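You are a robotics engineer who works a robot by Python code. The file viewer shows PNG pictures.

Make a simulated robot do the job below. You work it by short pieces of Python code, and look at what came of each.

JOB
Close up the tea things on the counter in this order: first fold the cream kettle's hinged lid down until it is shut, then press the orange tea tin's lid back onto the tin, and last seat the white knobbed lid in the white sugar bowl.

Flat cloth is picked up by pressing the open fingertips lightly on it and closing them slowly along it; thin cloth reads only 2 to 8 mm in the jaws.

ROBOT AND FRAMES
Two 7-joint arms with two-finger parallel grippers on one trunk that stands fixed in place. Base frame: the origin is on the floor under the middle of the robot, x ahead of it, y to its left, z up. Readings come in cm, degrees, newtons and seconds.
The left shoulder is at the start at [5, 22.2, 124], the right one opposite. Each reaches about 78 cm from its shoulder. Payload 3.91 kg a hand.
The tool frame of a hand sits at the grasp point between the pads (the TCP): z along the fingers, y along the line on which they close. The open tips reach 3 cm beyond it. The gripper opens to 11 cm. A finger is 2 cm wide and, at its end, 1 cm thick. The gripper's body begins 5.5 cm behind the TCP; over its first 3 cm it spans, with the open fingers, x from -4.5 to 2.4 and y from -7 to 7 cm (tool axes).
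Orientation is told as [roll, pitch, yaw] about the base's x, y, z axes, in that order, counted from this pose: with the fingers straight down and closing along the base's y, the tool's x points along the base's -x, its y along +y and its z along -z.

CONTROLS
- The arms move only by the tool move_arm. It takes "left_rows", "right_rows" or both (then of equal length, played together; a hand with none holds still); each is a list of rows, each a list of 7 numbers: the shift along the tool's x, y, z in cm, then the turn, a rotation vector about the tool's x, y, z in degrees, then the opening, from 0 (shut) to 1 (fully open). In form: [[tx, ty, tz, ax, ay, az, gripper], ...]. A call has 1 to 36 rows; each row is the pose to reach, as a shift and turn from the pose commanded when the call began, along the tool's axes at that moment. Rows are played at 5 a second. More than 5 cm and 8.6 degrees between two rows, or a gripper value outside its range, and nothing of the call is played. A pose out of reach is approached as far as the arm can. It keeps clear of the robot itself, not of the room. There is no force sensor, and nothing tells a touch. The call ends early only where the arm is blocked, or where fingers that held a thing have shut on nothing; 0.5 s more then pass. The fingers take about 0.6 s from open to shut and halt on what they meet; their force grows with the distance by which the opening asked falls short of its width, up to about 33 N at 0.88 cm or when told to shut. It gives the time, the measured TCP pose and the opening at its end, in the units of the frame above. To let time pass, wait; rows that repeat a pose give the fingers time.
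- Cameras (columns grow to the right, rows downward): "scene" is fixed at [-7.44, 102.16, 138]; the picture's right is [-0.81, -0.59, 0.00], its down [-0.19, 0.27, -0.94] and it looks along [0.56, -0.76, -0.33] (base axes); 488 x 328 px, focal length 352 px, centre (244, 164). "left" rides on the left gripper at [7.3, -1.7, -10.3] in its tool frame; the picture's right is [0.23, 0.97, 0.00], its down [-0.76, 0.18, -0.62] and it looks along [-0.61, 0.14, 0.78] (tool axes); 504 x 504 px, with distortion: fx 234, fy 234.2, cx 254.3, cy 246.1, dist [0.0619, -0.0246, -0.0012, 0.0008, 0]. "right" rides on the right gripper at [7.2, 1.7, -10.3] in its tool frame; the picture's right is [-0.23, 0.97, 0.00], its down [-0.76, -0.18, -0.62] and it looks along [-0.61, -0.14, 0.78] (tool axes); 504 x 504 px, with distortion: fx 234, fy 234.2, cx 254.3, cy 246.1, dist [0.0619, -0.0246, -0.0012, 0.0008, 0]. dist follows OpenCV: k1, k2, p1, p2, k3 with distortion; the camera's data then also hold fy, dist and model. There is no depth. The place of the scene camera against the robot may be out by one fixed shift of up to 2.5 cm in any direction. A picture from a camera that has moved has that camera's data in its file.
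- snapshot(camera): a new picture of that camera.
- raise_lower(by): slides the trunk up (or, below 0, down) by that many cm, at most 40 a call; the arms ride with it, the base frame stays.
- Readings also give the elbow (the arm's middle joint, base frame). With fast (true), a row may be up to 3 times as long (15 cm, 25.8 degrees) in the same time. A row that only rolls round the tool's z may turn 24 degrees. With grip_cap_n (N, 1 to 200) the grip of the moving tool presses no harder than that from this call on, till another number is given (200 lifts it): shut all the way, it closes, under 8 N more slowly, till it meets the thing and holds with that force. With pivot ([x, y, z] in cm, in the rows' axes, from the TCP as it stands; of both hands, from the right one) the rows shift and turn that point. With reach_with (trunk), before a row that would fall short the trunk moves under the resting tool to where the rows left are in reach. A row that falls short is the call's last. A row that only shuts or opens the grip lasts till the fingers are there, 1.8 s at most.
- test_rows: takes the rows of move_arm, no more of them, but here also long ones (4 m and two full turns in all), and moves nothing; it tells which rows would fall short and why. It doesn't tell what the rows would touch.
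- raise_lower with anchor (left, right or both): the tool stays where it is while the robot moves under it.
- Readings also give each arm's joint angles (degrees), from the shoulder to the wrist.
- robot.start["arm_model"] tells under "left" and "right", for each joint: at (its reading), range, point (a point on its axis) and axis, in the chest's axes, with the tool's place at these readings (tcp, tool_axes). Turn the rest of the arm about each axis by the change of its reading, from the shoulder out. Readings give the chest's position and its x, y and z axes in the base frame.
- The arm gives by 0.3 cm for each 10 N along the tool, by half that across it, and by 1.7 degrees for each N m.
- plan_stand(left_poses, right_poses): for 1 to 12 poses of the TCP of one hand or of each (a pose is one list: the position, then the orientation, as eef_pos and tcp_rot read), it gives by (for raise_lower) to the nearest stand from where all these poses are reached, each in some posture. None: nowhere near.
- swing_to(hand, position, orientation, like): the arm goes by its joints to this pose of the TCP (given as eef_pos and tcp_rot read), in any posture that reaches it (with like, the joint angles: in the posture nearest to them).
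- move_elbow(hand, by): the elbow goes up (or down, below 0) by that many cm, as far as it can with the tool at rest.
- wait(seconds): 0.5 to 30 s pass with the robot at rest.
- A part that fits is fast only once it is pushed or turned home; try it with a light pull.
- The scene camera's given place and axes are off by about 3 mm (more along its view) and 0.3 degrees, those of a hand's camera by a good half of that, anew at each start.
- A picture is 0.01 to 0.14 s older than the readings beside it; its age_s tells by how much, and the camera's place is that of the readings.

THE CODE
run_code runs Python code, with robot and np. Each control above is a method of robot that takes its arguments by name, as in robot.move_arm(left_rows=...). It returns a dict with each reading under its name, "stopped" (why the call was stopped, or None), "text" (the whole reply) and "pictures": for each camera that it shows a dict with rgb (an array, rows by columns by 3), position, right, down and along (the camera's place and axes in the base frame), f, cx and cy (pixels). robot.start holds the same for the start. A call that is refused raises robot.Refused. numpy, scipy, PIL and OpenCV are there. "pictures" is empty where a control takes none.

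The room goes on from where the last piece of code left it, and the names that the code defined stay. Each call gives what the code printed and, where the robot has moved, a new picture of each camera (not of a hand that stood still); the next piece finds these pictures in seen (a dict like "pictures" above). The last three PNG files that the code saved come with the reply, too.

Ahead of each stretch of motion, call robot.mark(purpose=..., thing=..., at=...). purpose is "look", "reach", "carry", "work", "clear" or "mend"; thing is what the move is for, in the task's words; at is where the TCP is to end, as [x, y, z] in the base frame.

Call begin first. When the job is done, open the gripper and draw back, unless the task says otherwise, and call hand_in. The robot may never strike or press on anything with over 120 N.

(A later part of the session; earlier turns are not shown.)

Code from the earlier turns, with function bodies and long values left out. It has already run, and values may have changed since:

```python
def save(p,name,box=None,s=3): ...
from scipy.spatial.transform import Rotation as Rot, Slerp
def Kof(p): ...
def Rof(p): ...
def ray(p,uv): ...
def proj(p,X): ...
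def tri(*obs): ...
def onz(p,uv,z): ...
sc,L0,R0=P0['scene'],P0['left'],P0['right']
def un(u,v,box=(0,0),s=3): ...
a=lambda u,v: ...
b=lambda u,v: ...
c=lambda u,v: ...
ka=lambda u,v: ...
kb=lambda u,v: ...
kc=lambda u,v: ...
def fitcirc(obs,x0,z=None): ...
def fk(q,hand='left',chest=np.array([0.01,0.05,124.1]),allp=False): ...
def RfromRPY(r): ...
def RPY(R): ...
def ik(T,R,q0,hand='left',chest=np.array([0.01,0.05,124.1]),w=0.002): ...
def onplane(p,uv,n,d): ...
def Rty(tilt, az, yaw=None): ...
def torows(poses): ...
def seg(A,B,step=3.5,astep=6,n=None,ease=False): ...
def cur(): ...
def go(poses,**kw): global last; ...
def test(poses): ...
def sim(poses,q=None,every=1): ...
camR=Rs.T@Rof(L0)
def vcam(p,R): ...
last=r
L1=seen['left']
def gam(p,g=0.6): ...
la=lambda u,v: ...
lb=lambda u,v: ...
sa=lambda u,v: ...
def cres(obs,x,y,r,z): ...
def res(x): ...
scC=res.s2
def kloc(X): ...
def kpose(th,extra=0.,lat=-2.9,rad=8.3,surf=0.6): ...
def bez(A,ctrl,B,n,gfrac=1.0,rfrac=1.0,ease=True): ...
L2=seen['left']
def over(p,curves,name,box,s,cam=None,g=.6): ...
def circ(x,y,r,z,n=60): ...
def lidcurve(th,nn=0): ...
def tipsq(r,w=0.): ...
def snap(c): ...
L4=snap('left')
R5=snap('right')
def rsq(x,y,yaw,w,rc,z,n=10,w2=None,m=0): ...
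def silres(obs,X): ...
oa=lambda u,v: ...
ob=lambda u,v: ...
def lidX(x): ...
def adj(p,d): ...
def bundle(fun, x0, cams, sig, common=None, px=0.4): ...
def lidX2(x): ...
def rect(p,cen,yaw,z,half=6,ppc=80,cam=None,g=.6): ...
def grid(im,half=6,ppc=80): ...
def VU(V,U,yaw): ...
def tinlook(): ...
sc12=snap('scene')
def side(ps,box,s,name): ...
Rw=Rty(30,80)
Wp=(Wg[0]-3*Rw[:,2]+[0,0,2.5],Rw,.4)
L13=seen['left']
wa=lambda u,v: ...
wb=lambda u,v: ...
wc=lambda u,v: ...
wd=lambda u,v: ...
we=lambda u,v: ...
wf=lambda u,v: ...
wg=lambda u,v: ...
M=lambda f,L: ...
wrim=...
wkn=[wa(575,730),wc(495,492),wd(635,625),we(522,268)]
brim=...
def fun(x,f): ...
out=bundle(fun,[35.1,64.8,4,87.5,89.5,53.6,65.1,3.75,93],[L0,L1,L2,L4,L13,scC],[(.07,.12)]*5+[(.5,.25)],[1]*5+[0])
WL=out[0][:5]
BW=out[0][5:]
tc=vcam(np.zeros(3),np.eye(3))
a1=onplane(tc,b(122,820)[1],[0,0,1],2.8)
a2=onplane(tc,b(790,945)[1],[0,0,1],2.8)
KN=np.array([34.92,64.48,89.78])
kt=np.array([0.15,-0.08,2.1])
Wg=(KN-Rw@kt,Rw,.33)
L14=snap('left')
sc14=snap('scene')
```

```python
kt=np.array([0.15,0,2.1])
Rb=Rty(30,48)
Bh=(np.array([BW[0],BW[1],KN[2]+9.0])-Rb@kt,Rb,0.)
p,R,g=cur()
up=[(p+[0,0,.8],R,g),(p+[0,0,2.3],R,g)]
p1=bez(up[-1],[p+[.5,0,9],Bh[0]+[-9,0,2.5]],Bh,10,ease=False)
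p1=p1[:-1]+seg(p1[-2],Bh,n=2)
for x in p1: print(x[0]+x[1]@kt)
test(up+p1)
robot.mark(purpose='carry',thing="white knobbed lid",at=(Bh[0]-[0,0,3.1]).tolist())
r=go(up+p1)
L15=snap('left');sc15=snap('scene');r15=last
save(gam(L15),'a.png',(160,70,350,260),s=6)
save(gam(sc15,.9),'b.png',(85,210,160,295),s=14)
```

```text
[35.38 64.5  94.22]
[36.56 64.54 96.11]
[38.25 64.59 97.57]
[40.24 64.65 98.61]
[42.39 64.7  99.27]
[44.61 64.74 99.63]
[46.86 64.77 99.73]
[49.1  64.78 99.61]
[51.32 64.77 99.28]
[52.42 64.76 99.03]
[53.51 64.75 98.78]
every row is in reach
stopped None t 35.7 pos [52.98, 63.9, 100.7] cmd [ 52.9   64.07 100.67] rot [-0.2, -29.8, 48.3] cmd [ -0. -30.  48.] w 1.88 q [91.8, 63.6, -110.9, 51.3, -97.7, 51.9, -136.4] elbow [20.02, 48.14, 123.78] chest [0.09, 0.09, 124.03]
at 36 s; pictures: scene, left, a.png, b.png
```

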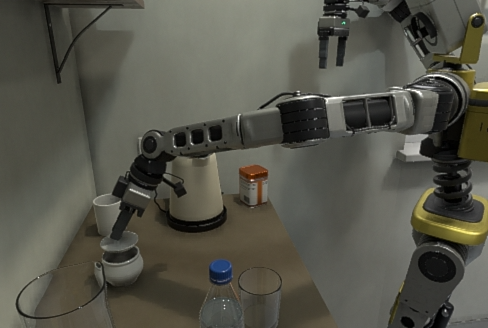

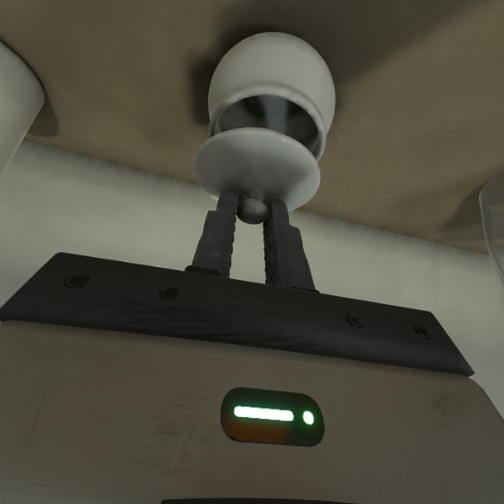

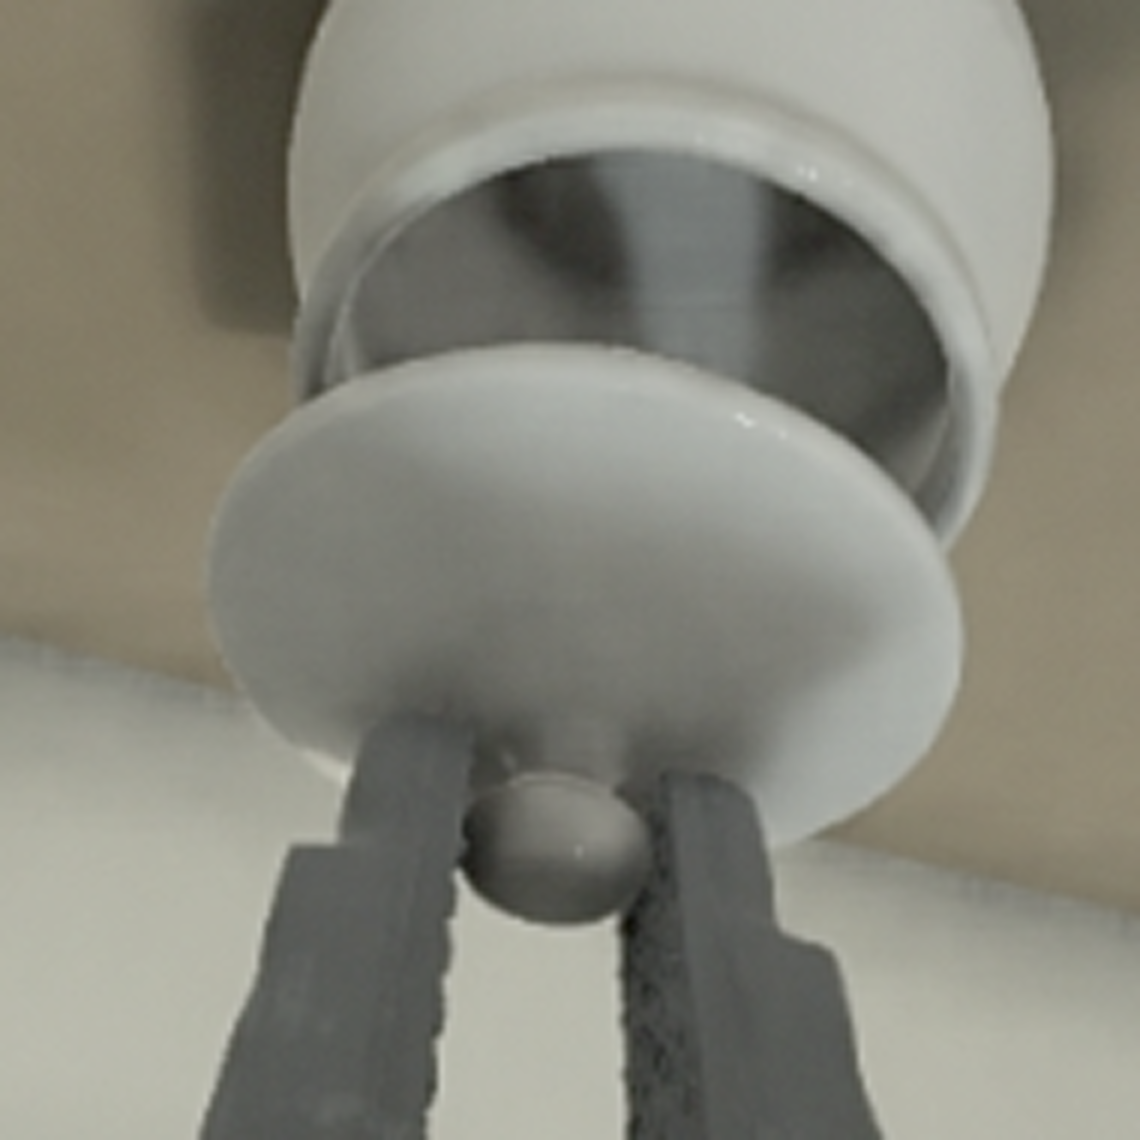

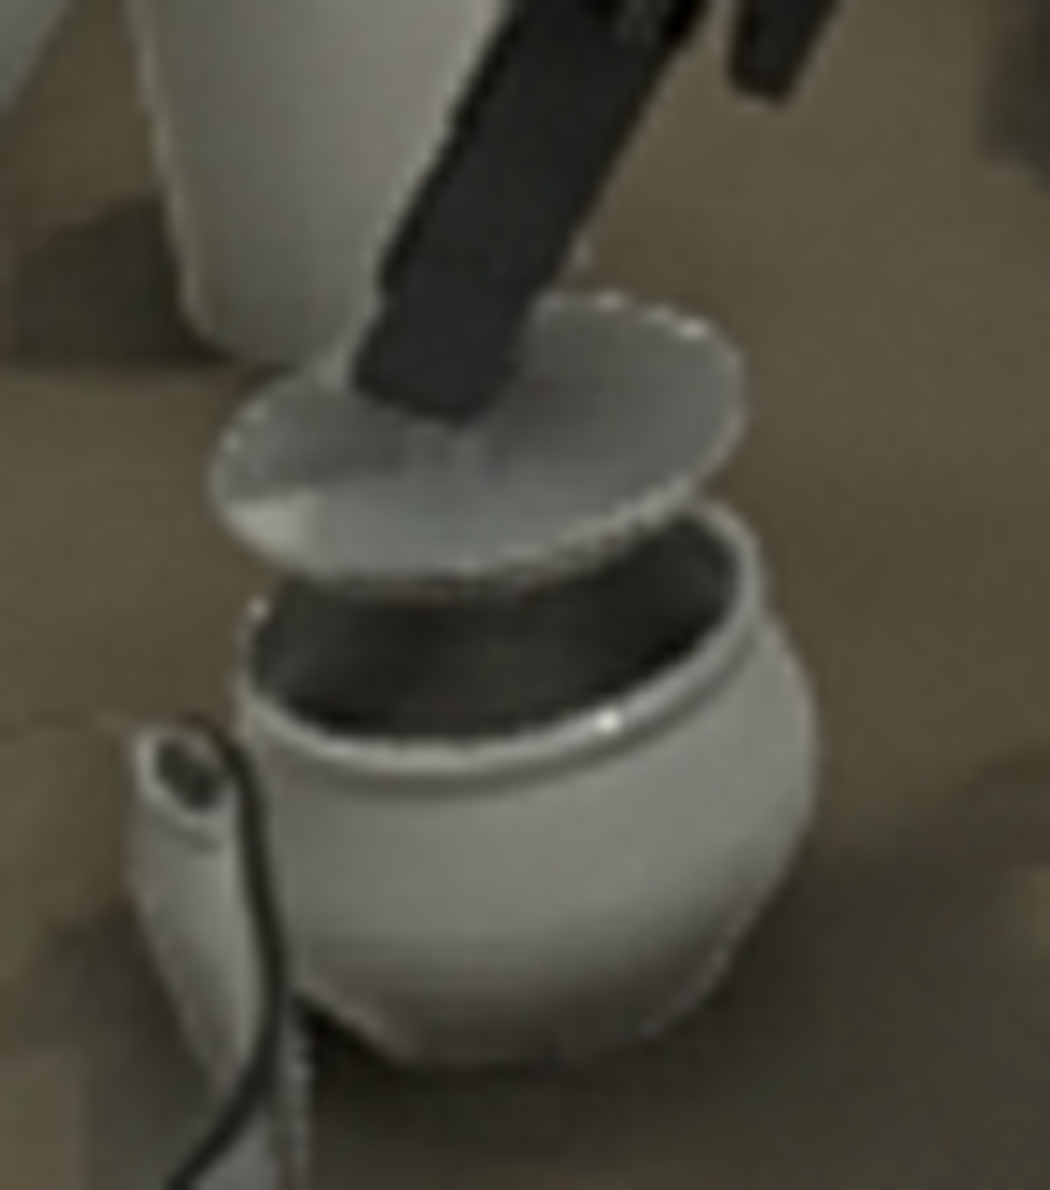

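```python
xa=lambda u,v:(L15,un(u,v,(160,70),6)); xb=lambda u,v:(scC,un(u,v,(85,210),14))
hrim=M(xa,[(207,570),(245,455),(380,370),(540,341),(720,378),(880,465),(960,610),(930,730),(800,838),(300,752),(235,680)])+M(xb,[(210,480),(255,400),(600,293),(700,322),(746,390),(690,485),(560,552),(400,578),(280,560)])
brim2=M(xa,[(322,350),(365,240),(480,155),(640,126),(810,175),(920,265),(970,390),(952,510)])
def fun(x,f):
    r=cres(f(wrim),*x[:4])
    for p_,uv in f(wkn): r+=list(proj(p_,[x[0],x[1],x[4]])[0]-uv)
    return r+cres(f(brim+brim2),*x[5:9])+cres(f(hrim),x[5]+x[9],x[6]+x[10],x[2],x[8]+x[11])
out=bundle(fun,np.r_[WL,BW,0,0,3.3],[L0,L1,L2,L4,L13,L15,scC],[(.07,.12)]*6+[(.5,.25)],[1]*6+[0])
for o in out[:4]: print(o.round(2))
x=out[0]
over(L15,[circ(*x[5:9]),circ(x[5]+x[9],x[6]+x[10],x[2],x[8]+x[11]),circ(x[5],x[6],4.0,x[8]-.15)],'a.png',(160,70,350,260),6,cam=out[4][id(L15)])
```

```text
[34.93 64.46  4.   87.58 89.8  53.58 64.79  3.71 93.24  0.27 -0.23  3.1 ]
[0.11 0.12 0.02 0.2  0.19 0.12 0.12 0.02 0.19 0.03 0.03 0.04]
[-0.48 -0.77  0.17  0.99  0.2  -0.36 -0.63  0.23  0.37  0.31  0.42  0.21  0.22  0.05  0.25 -0.17  0.34 -0.27 -0.01  0.35  0.24 -0.21 -0.18 -0.33
  0.31  0.01  0.37 -0.21 -0.26  0.21 -0.08 -0.03 -0.08 -0.3   0.12  0.31 -0.44  0.16  0.07  0.27 -0.13  0.13 -0.14  0.06  0.35  0.19  0.32  0.08
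  0.04 -0.02 -0.28 -0.05  0.54  0.58  0.36  0.16  0.33  0.28  0.07  0.21 -0.23  0.14 -0.25 -0.18  0.15  0.35 -0.24  0.2   0.24  0.05  0.2  -0.11
 -0.13  0.15  0.01 -0.1  -0.13  0.29 -0.26 -0.49 -0.35 -0.43  0.1  -0.61 -0.22 -0.26 -0.46  0.31  0.24  0.31 -0.44 -0.23 -0.23  0.6  -0.83 -0.05
 -0.25  0.7  -0.22  0.48 -0.32 -0.84  0.81  0.32  0.34 -0.14  0.04  0.53  0.21 -0.36 -0.11  0.09  0.08  0.  ]
[[ 0.05  0.01  0.13  0.33 -0.01  0.06]
 [-0.    0.01  0.01 -0.03 -0.03  0.01]
 [ 0.01  0.03  0.01 -0.1   0.02 -0.02]
 [-0.04 -0.03  0.01  0.04 -0.09  0.  ]
 [ 0.01  0.01 -0.01 -0.02  0.05  0.01]
 [ 0.03 -0.03  0.06  0.14  0.05  0.05]
 [-0.01  0.01 -0.05  0.12  0.   -0.02]
 [ 0.09 -0.13  0.6  -0.06  0.06  0.04]]
at 36 s; pictures: a.png
```

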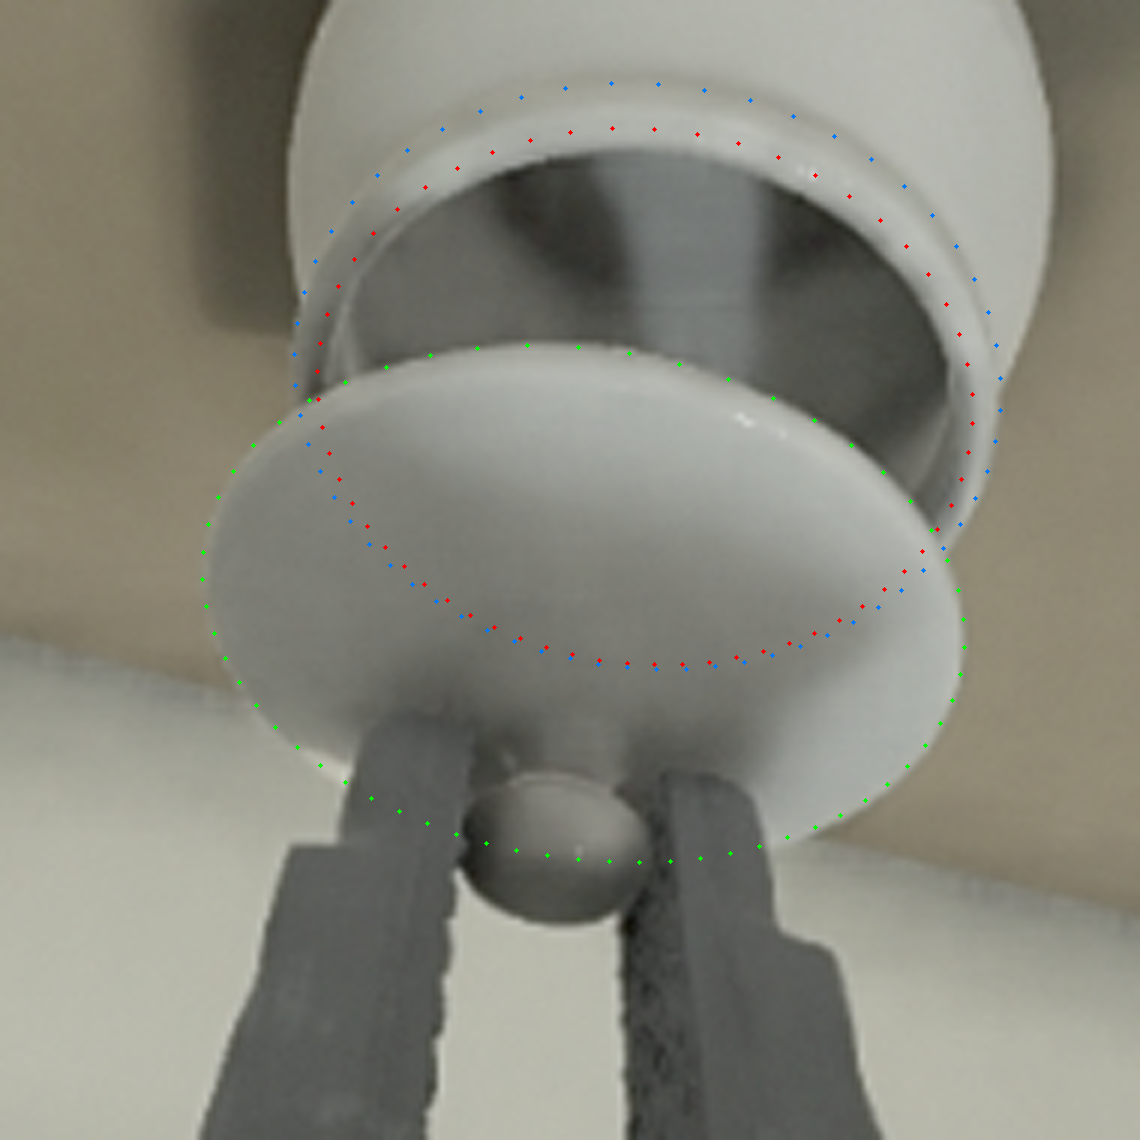

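```python
p,R,g=cur();d=np.array([-.27,.23,0])
r=go([(p+.6*d+[0,0,-.6],R,g),(p+d+[0,0,-1.3],R,g),(p+d+[0,0,-1.9],R,g),(p+d+[0,0,-2.35],R,g),(p+d+[0,0,-2.65],R,g),(p+d+[0,0,-2.85],R,g)])
L16=snap('left');sc16=snap('scene');r16=last
over(L16,[circ(x[5],x[6],4.0,x[8]+.25)],'a.png',(160,50,350,260),6,cam=adj(L16,out[3][0]))
save(gam(sc16,.9),'b.png',(85,210,160,295),s=14)
```

```text
stopped None t 37.1 pos [52.64, 64.3, 97.88] cmd [52.63 64.3  97.82] rot [-0.3, -29.8, 48.3] cmd [ -0. -30.  48.] w 1.88 q [87.4, 62.5, -110.7, 48.7, -96.1, 48.0, -136.9] elbow [20.14, 47.71, 122.75] chest [0.07, 0.09, 124.03]
at 37 s; pictures: scene, left, a.png, b.png
```

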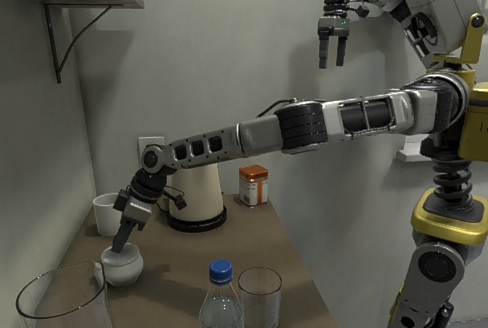

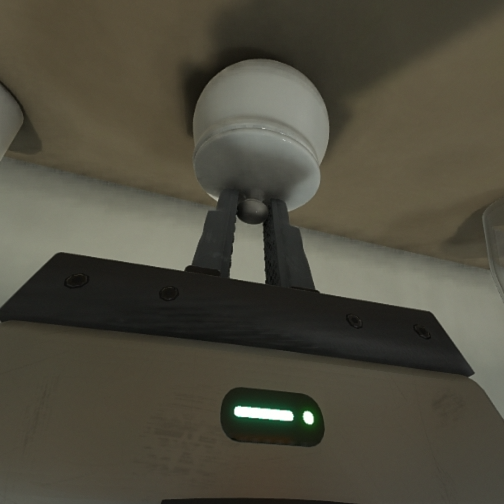

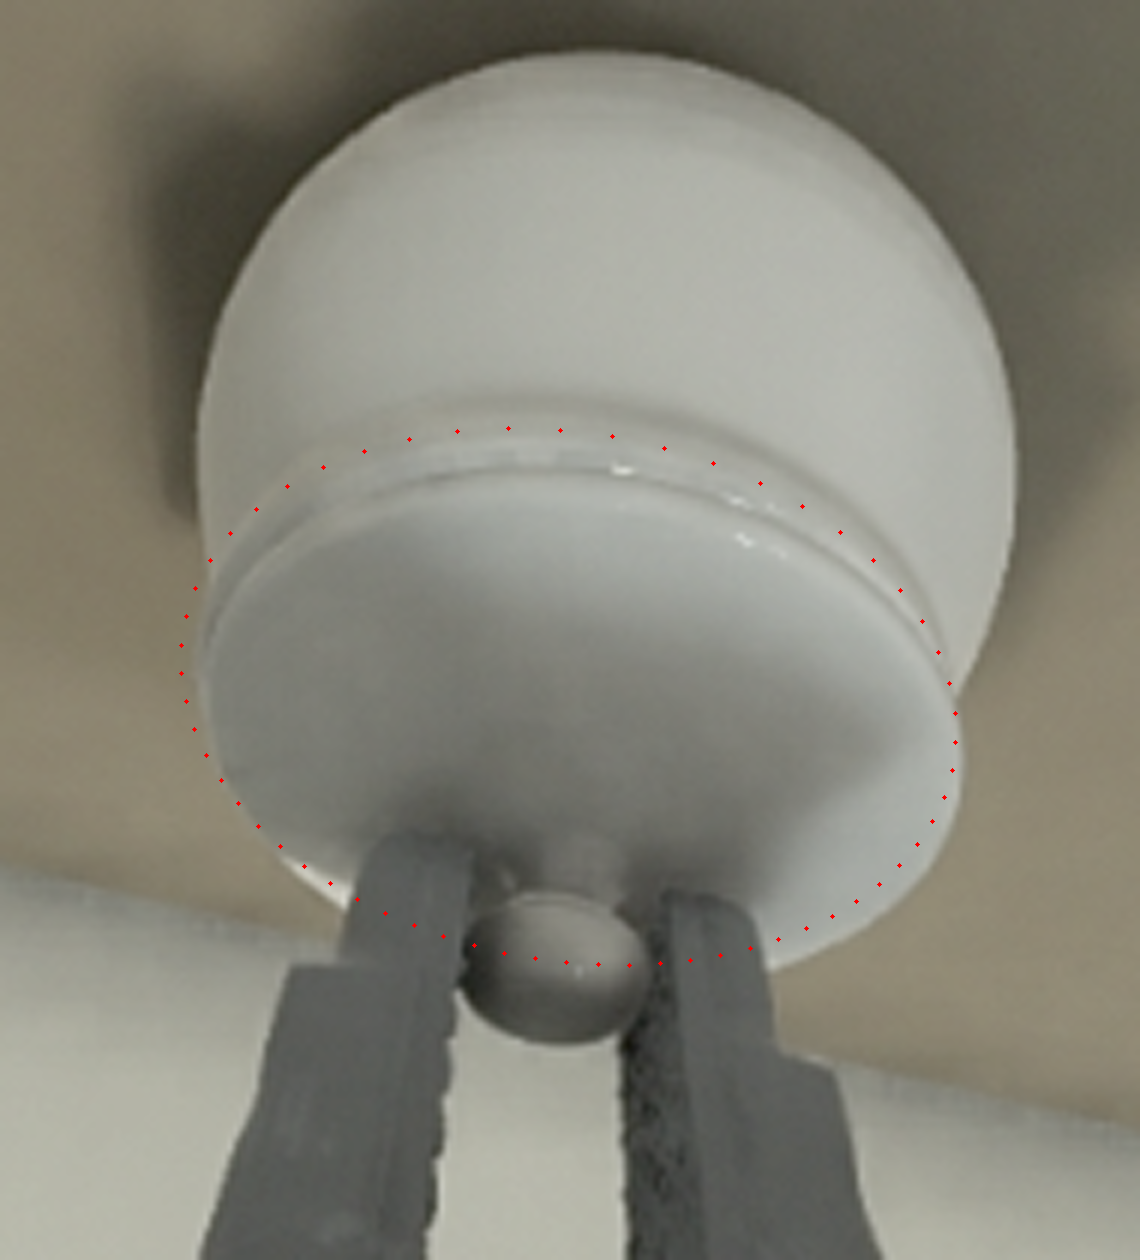

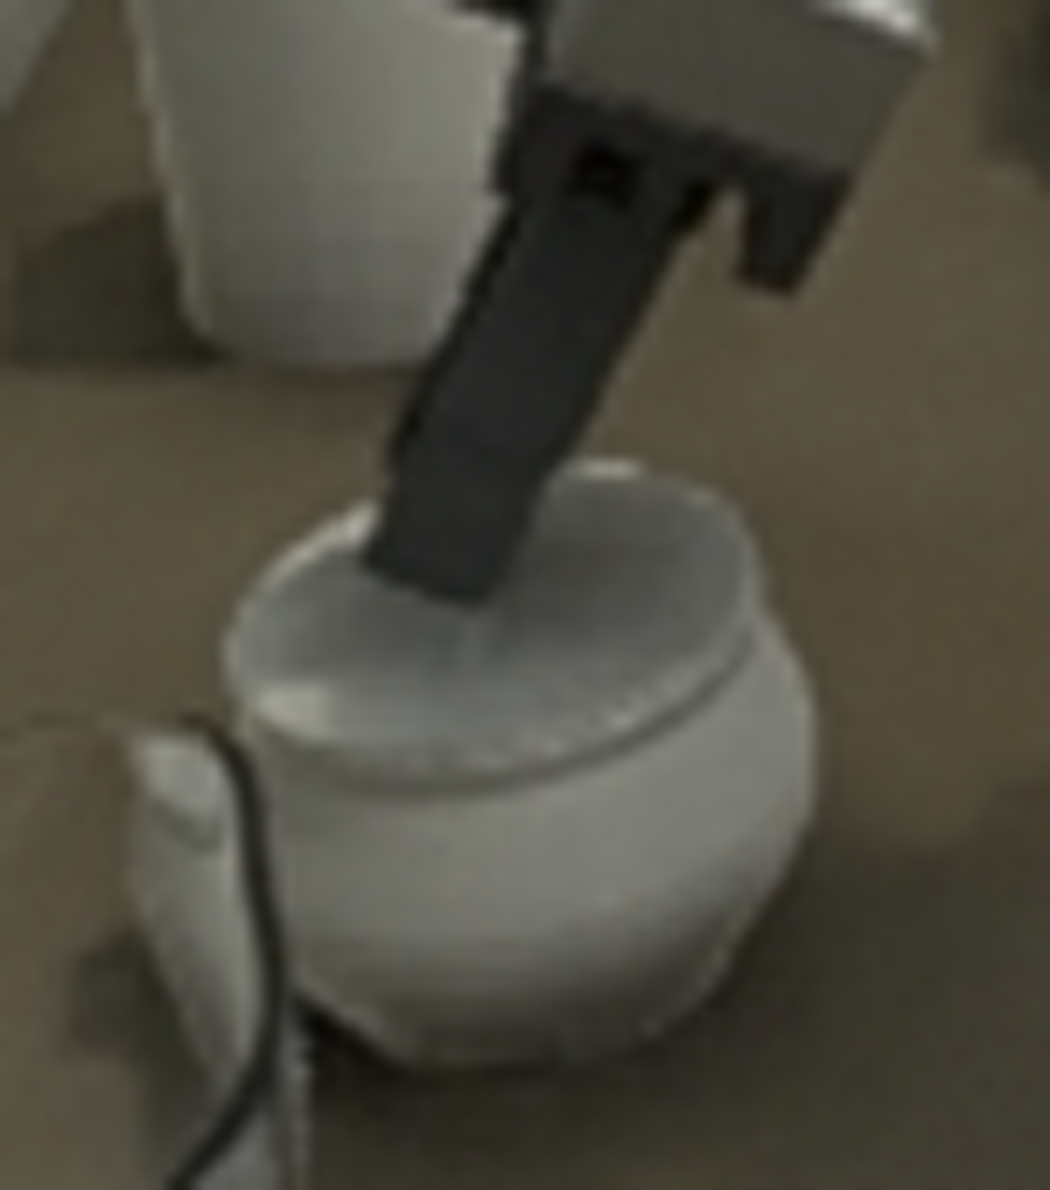

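```python
p,R,g=cur();p=p+[0,-.03,-.15]
r=go([(p,R,0.)])
E=(p-9*R[:,2]+[-5,-6,6],R,.6)
robot.mark(purpose='clear',thing="white knobbed lid",at=E[0].tolist())
A=(p,R,.4)
r=go([A]+bez(A,[p-7*R[:,2]+[0,0,1]],E,7))
L17=snap('left');sc17=snap('scene');R17=snap('right')
save(gam(L17),'a.png',(180,30,360,190),s=7)
side([sc,sc17],(80,100,300,328),4,'b.png')
save(gam(sc17,.9),'c.png',(85,220,160,295),s=14)
```

```text
stopped None t 37.6 pos [52.66, 64.3, 97.83] cmd [52.63 64.27 97.67] rot [-0.3, -30.1, 48.3] cmd [ -0. -30.  48.] w 1.88 q [87.2, 62.4, -110.7, 48.6, -96.3, 47.8, -136.6] elbow [20.14, 47.71, 122.75] chest [0.05, 0.08, 124.04]
stopped None t 39.9 pos [44.76, 55.05, 111.53] cmd [ 44.62  54.92 111.47] rot [-0.1, -30.2, 48.3] cmd [ -0. -30.  48.] w 6.46 q [109.3, 84.2, -103.7, 95.8, -113.7, 80.0, -119.1] elbow [9.85, 51.5, 125.48] chest [0.07, 0.09, 124.03]
at 40 s; pictures: scene, left, a.png, b.png, c.png
```

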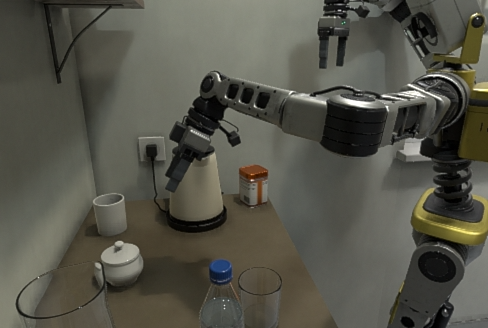

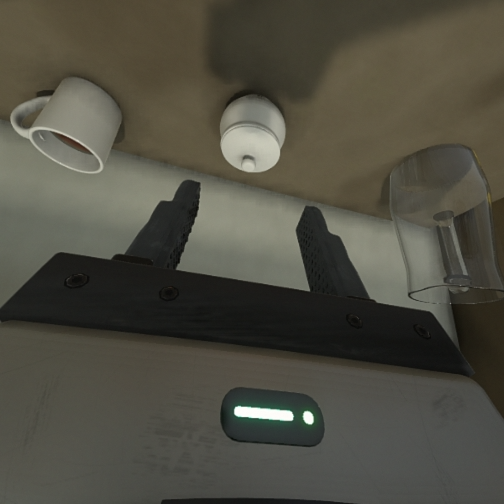

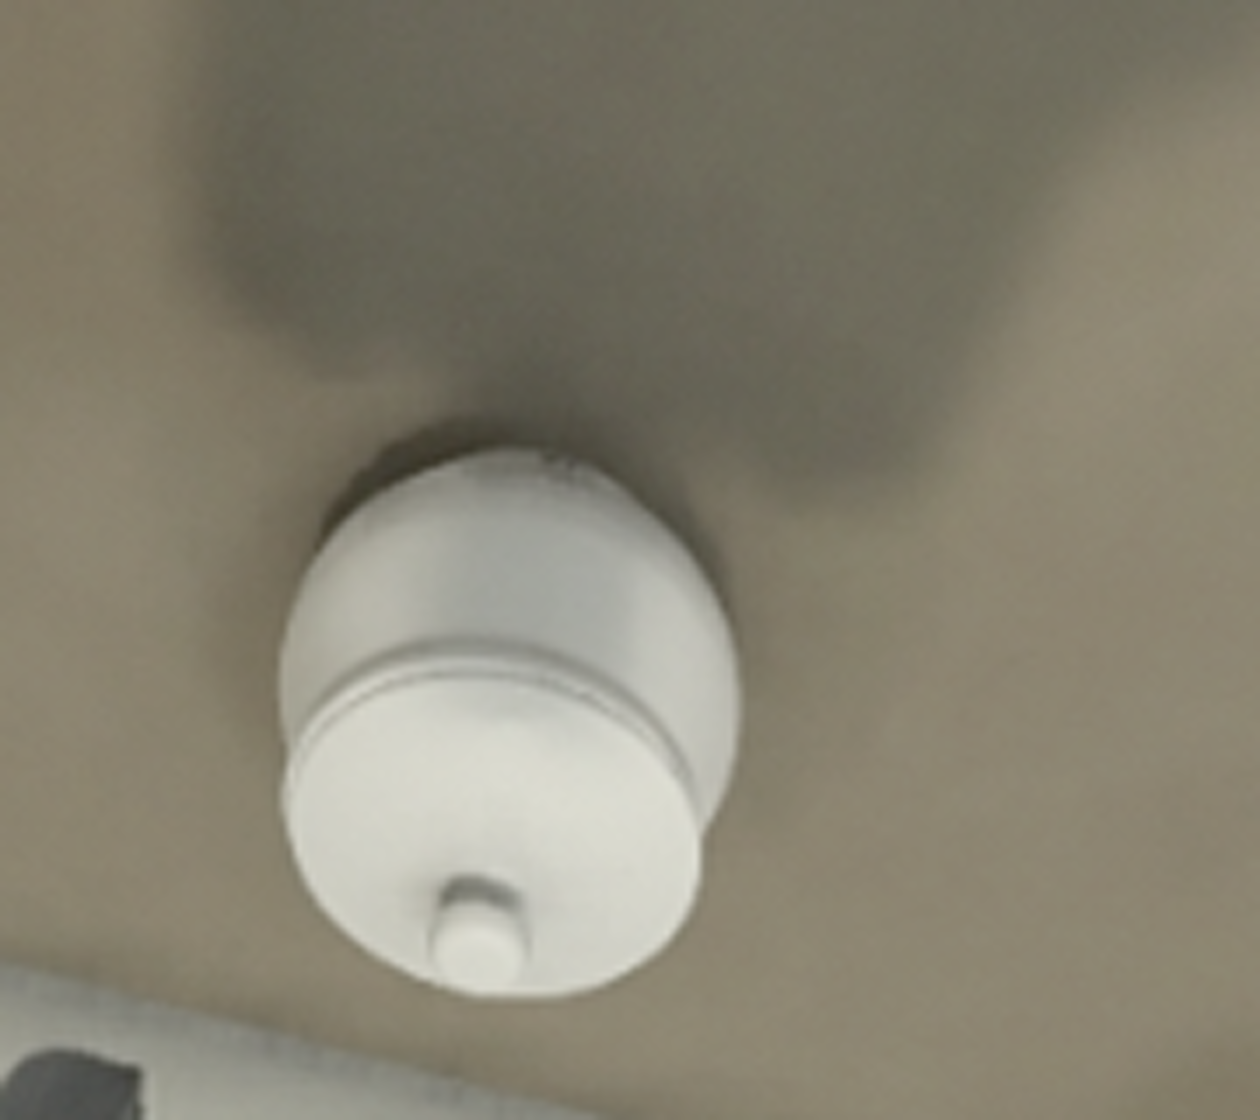

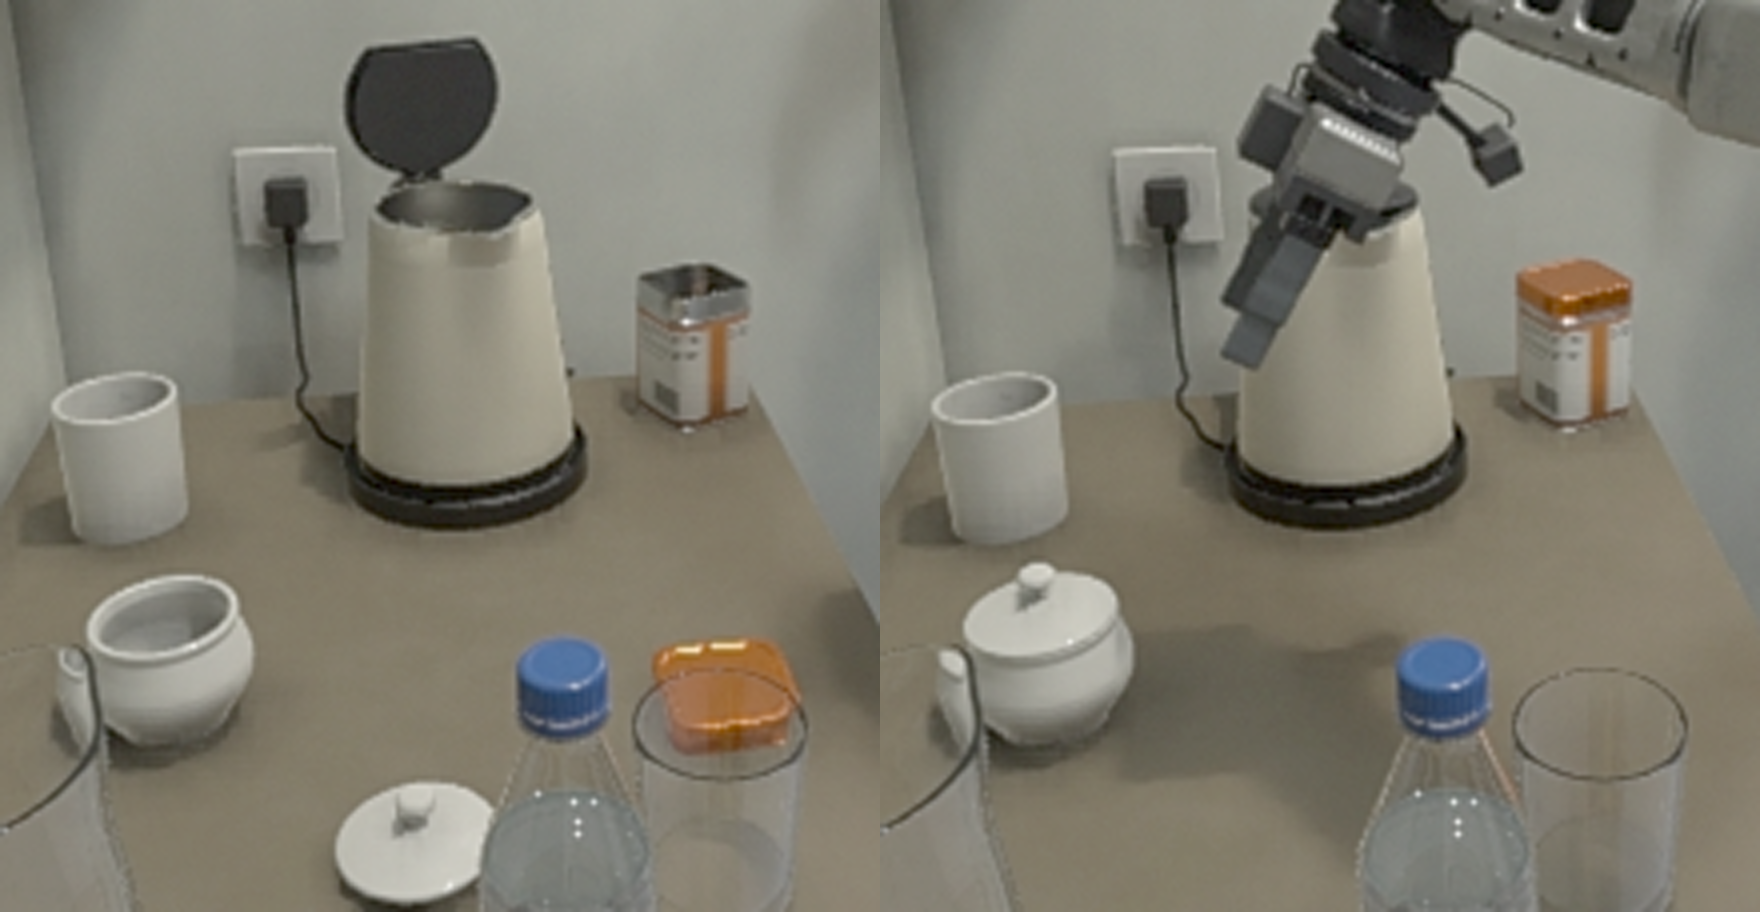

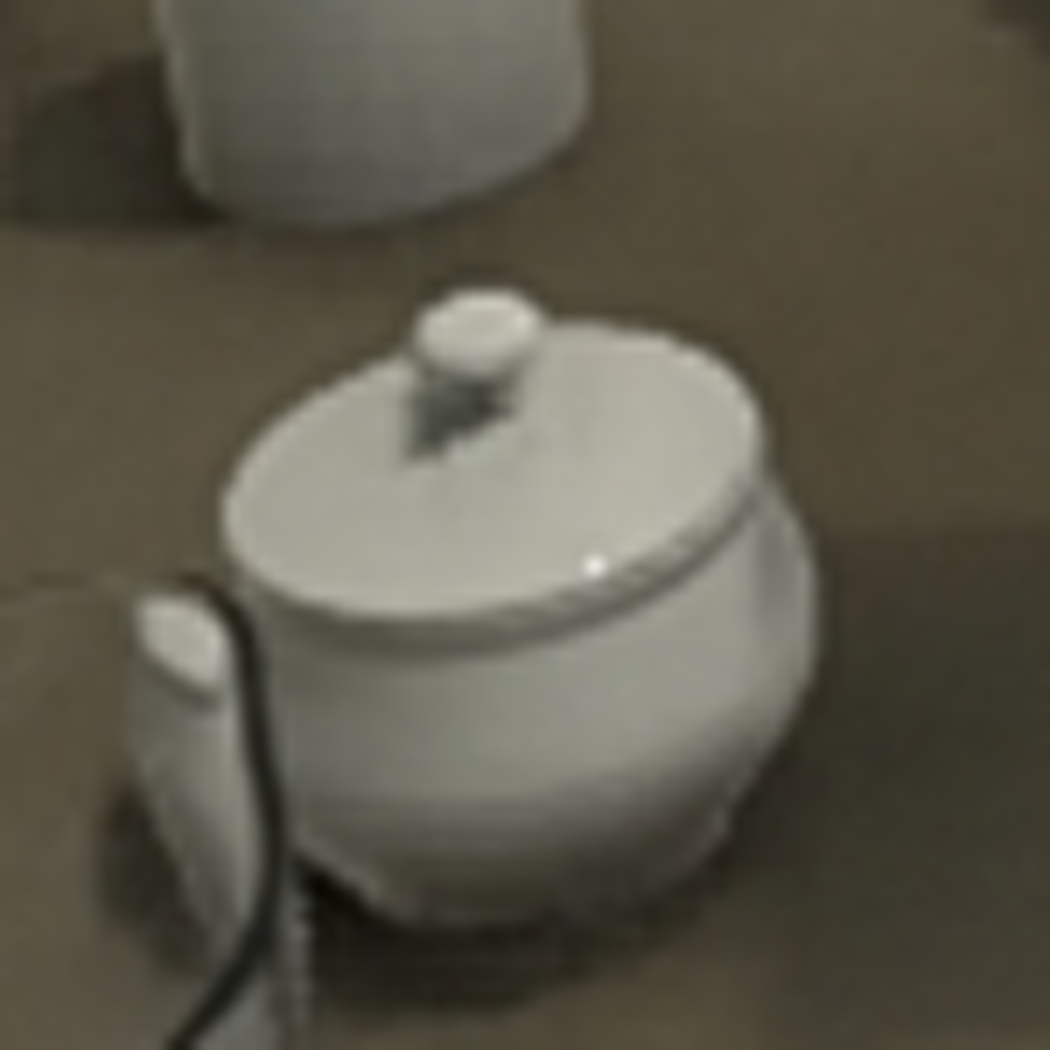

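```python
side([R5,R17],(290,140,504,290),4,'a.png')
```

```text
at 40 s; pictures: a.png
```

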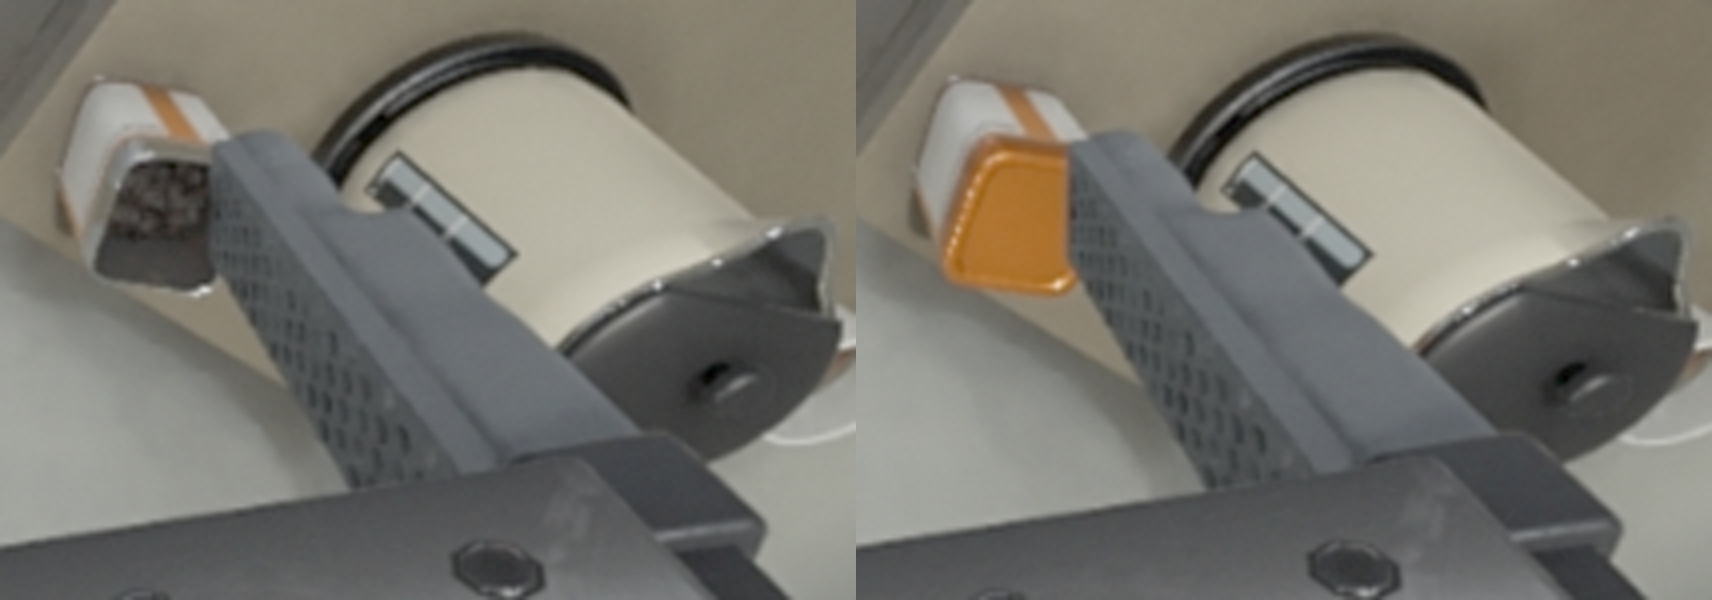

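Request:
hand_in()

```text
Handed in.
```

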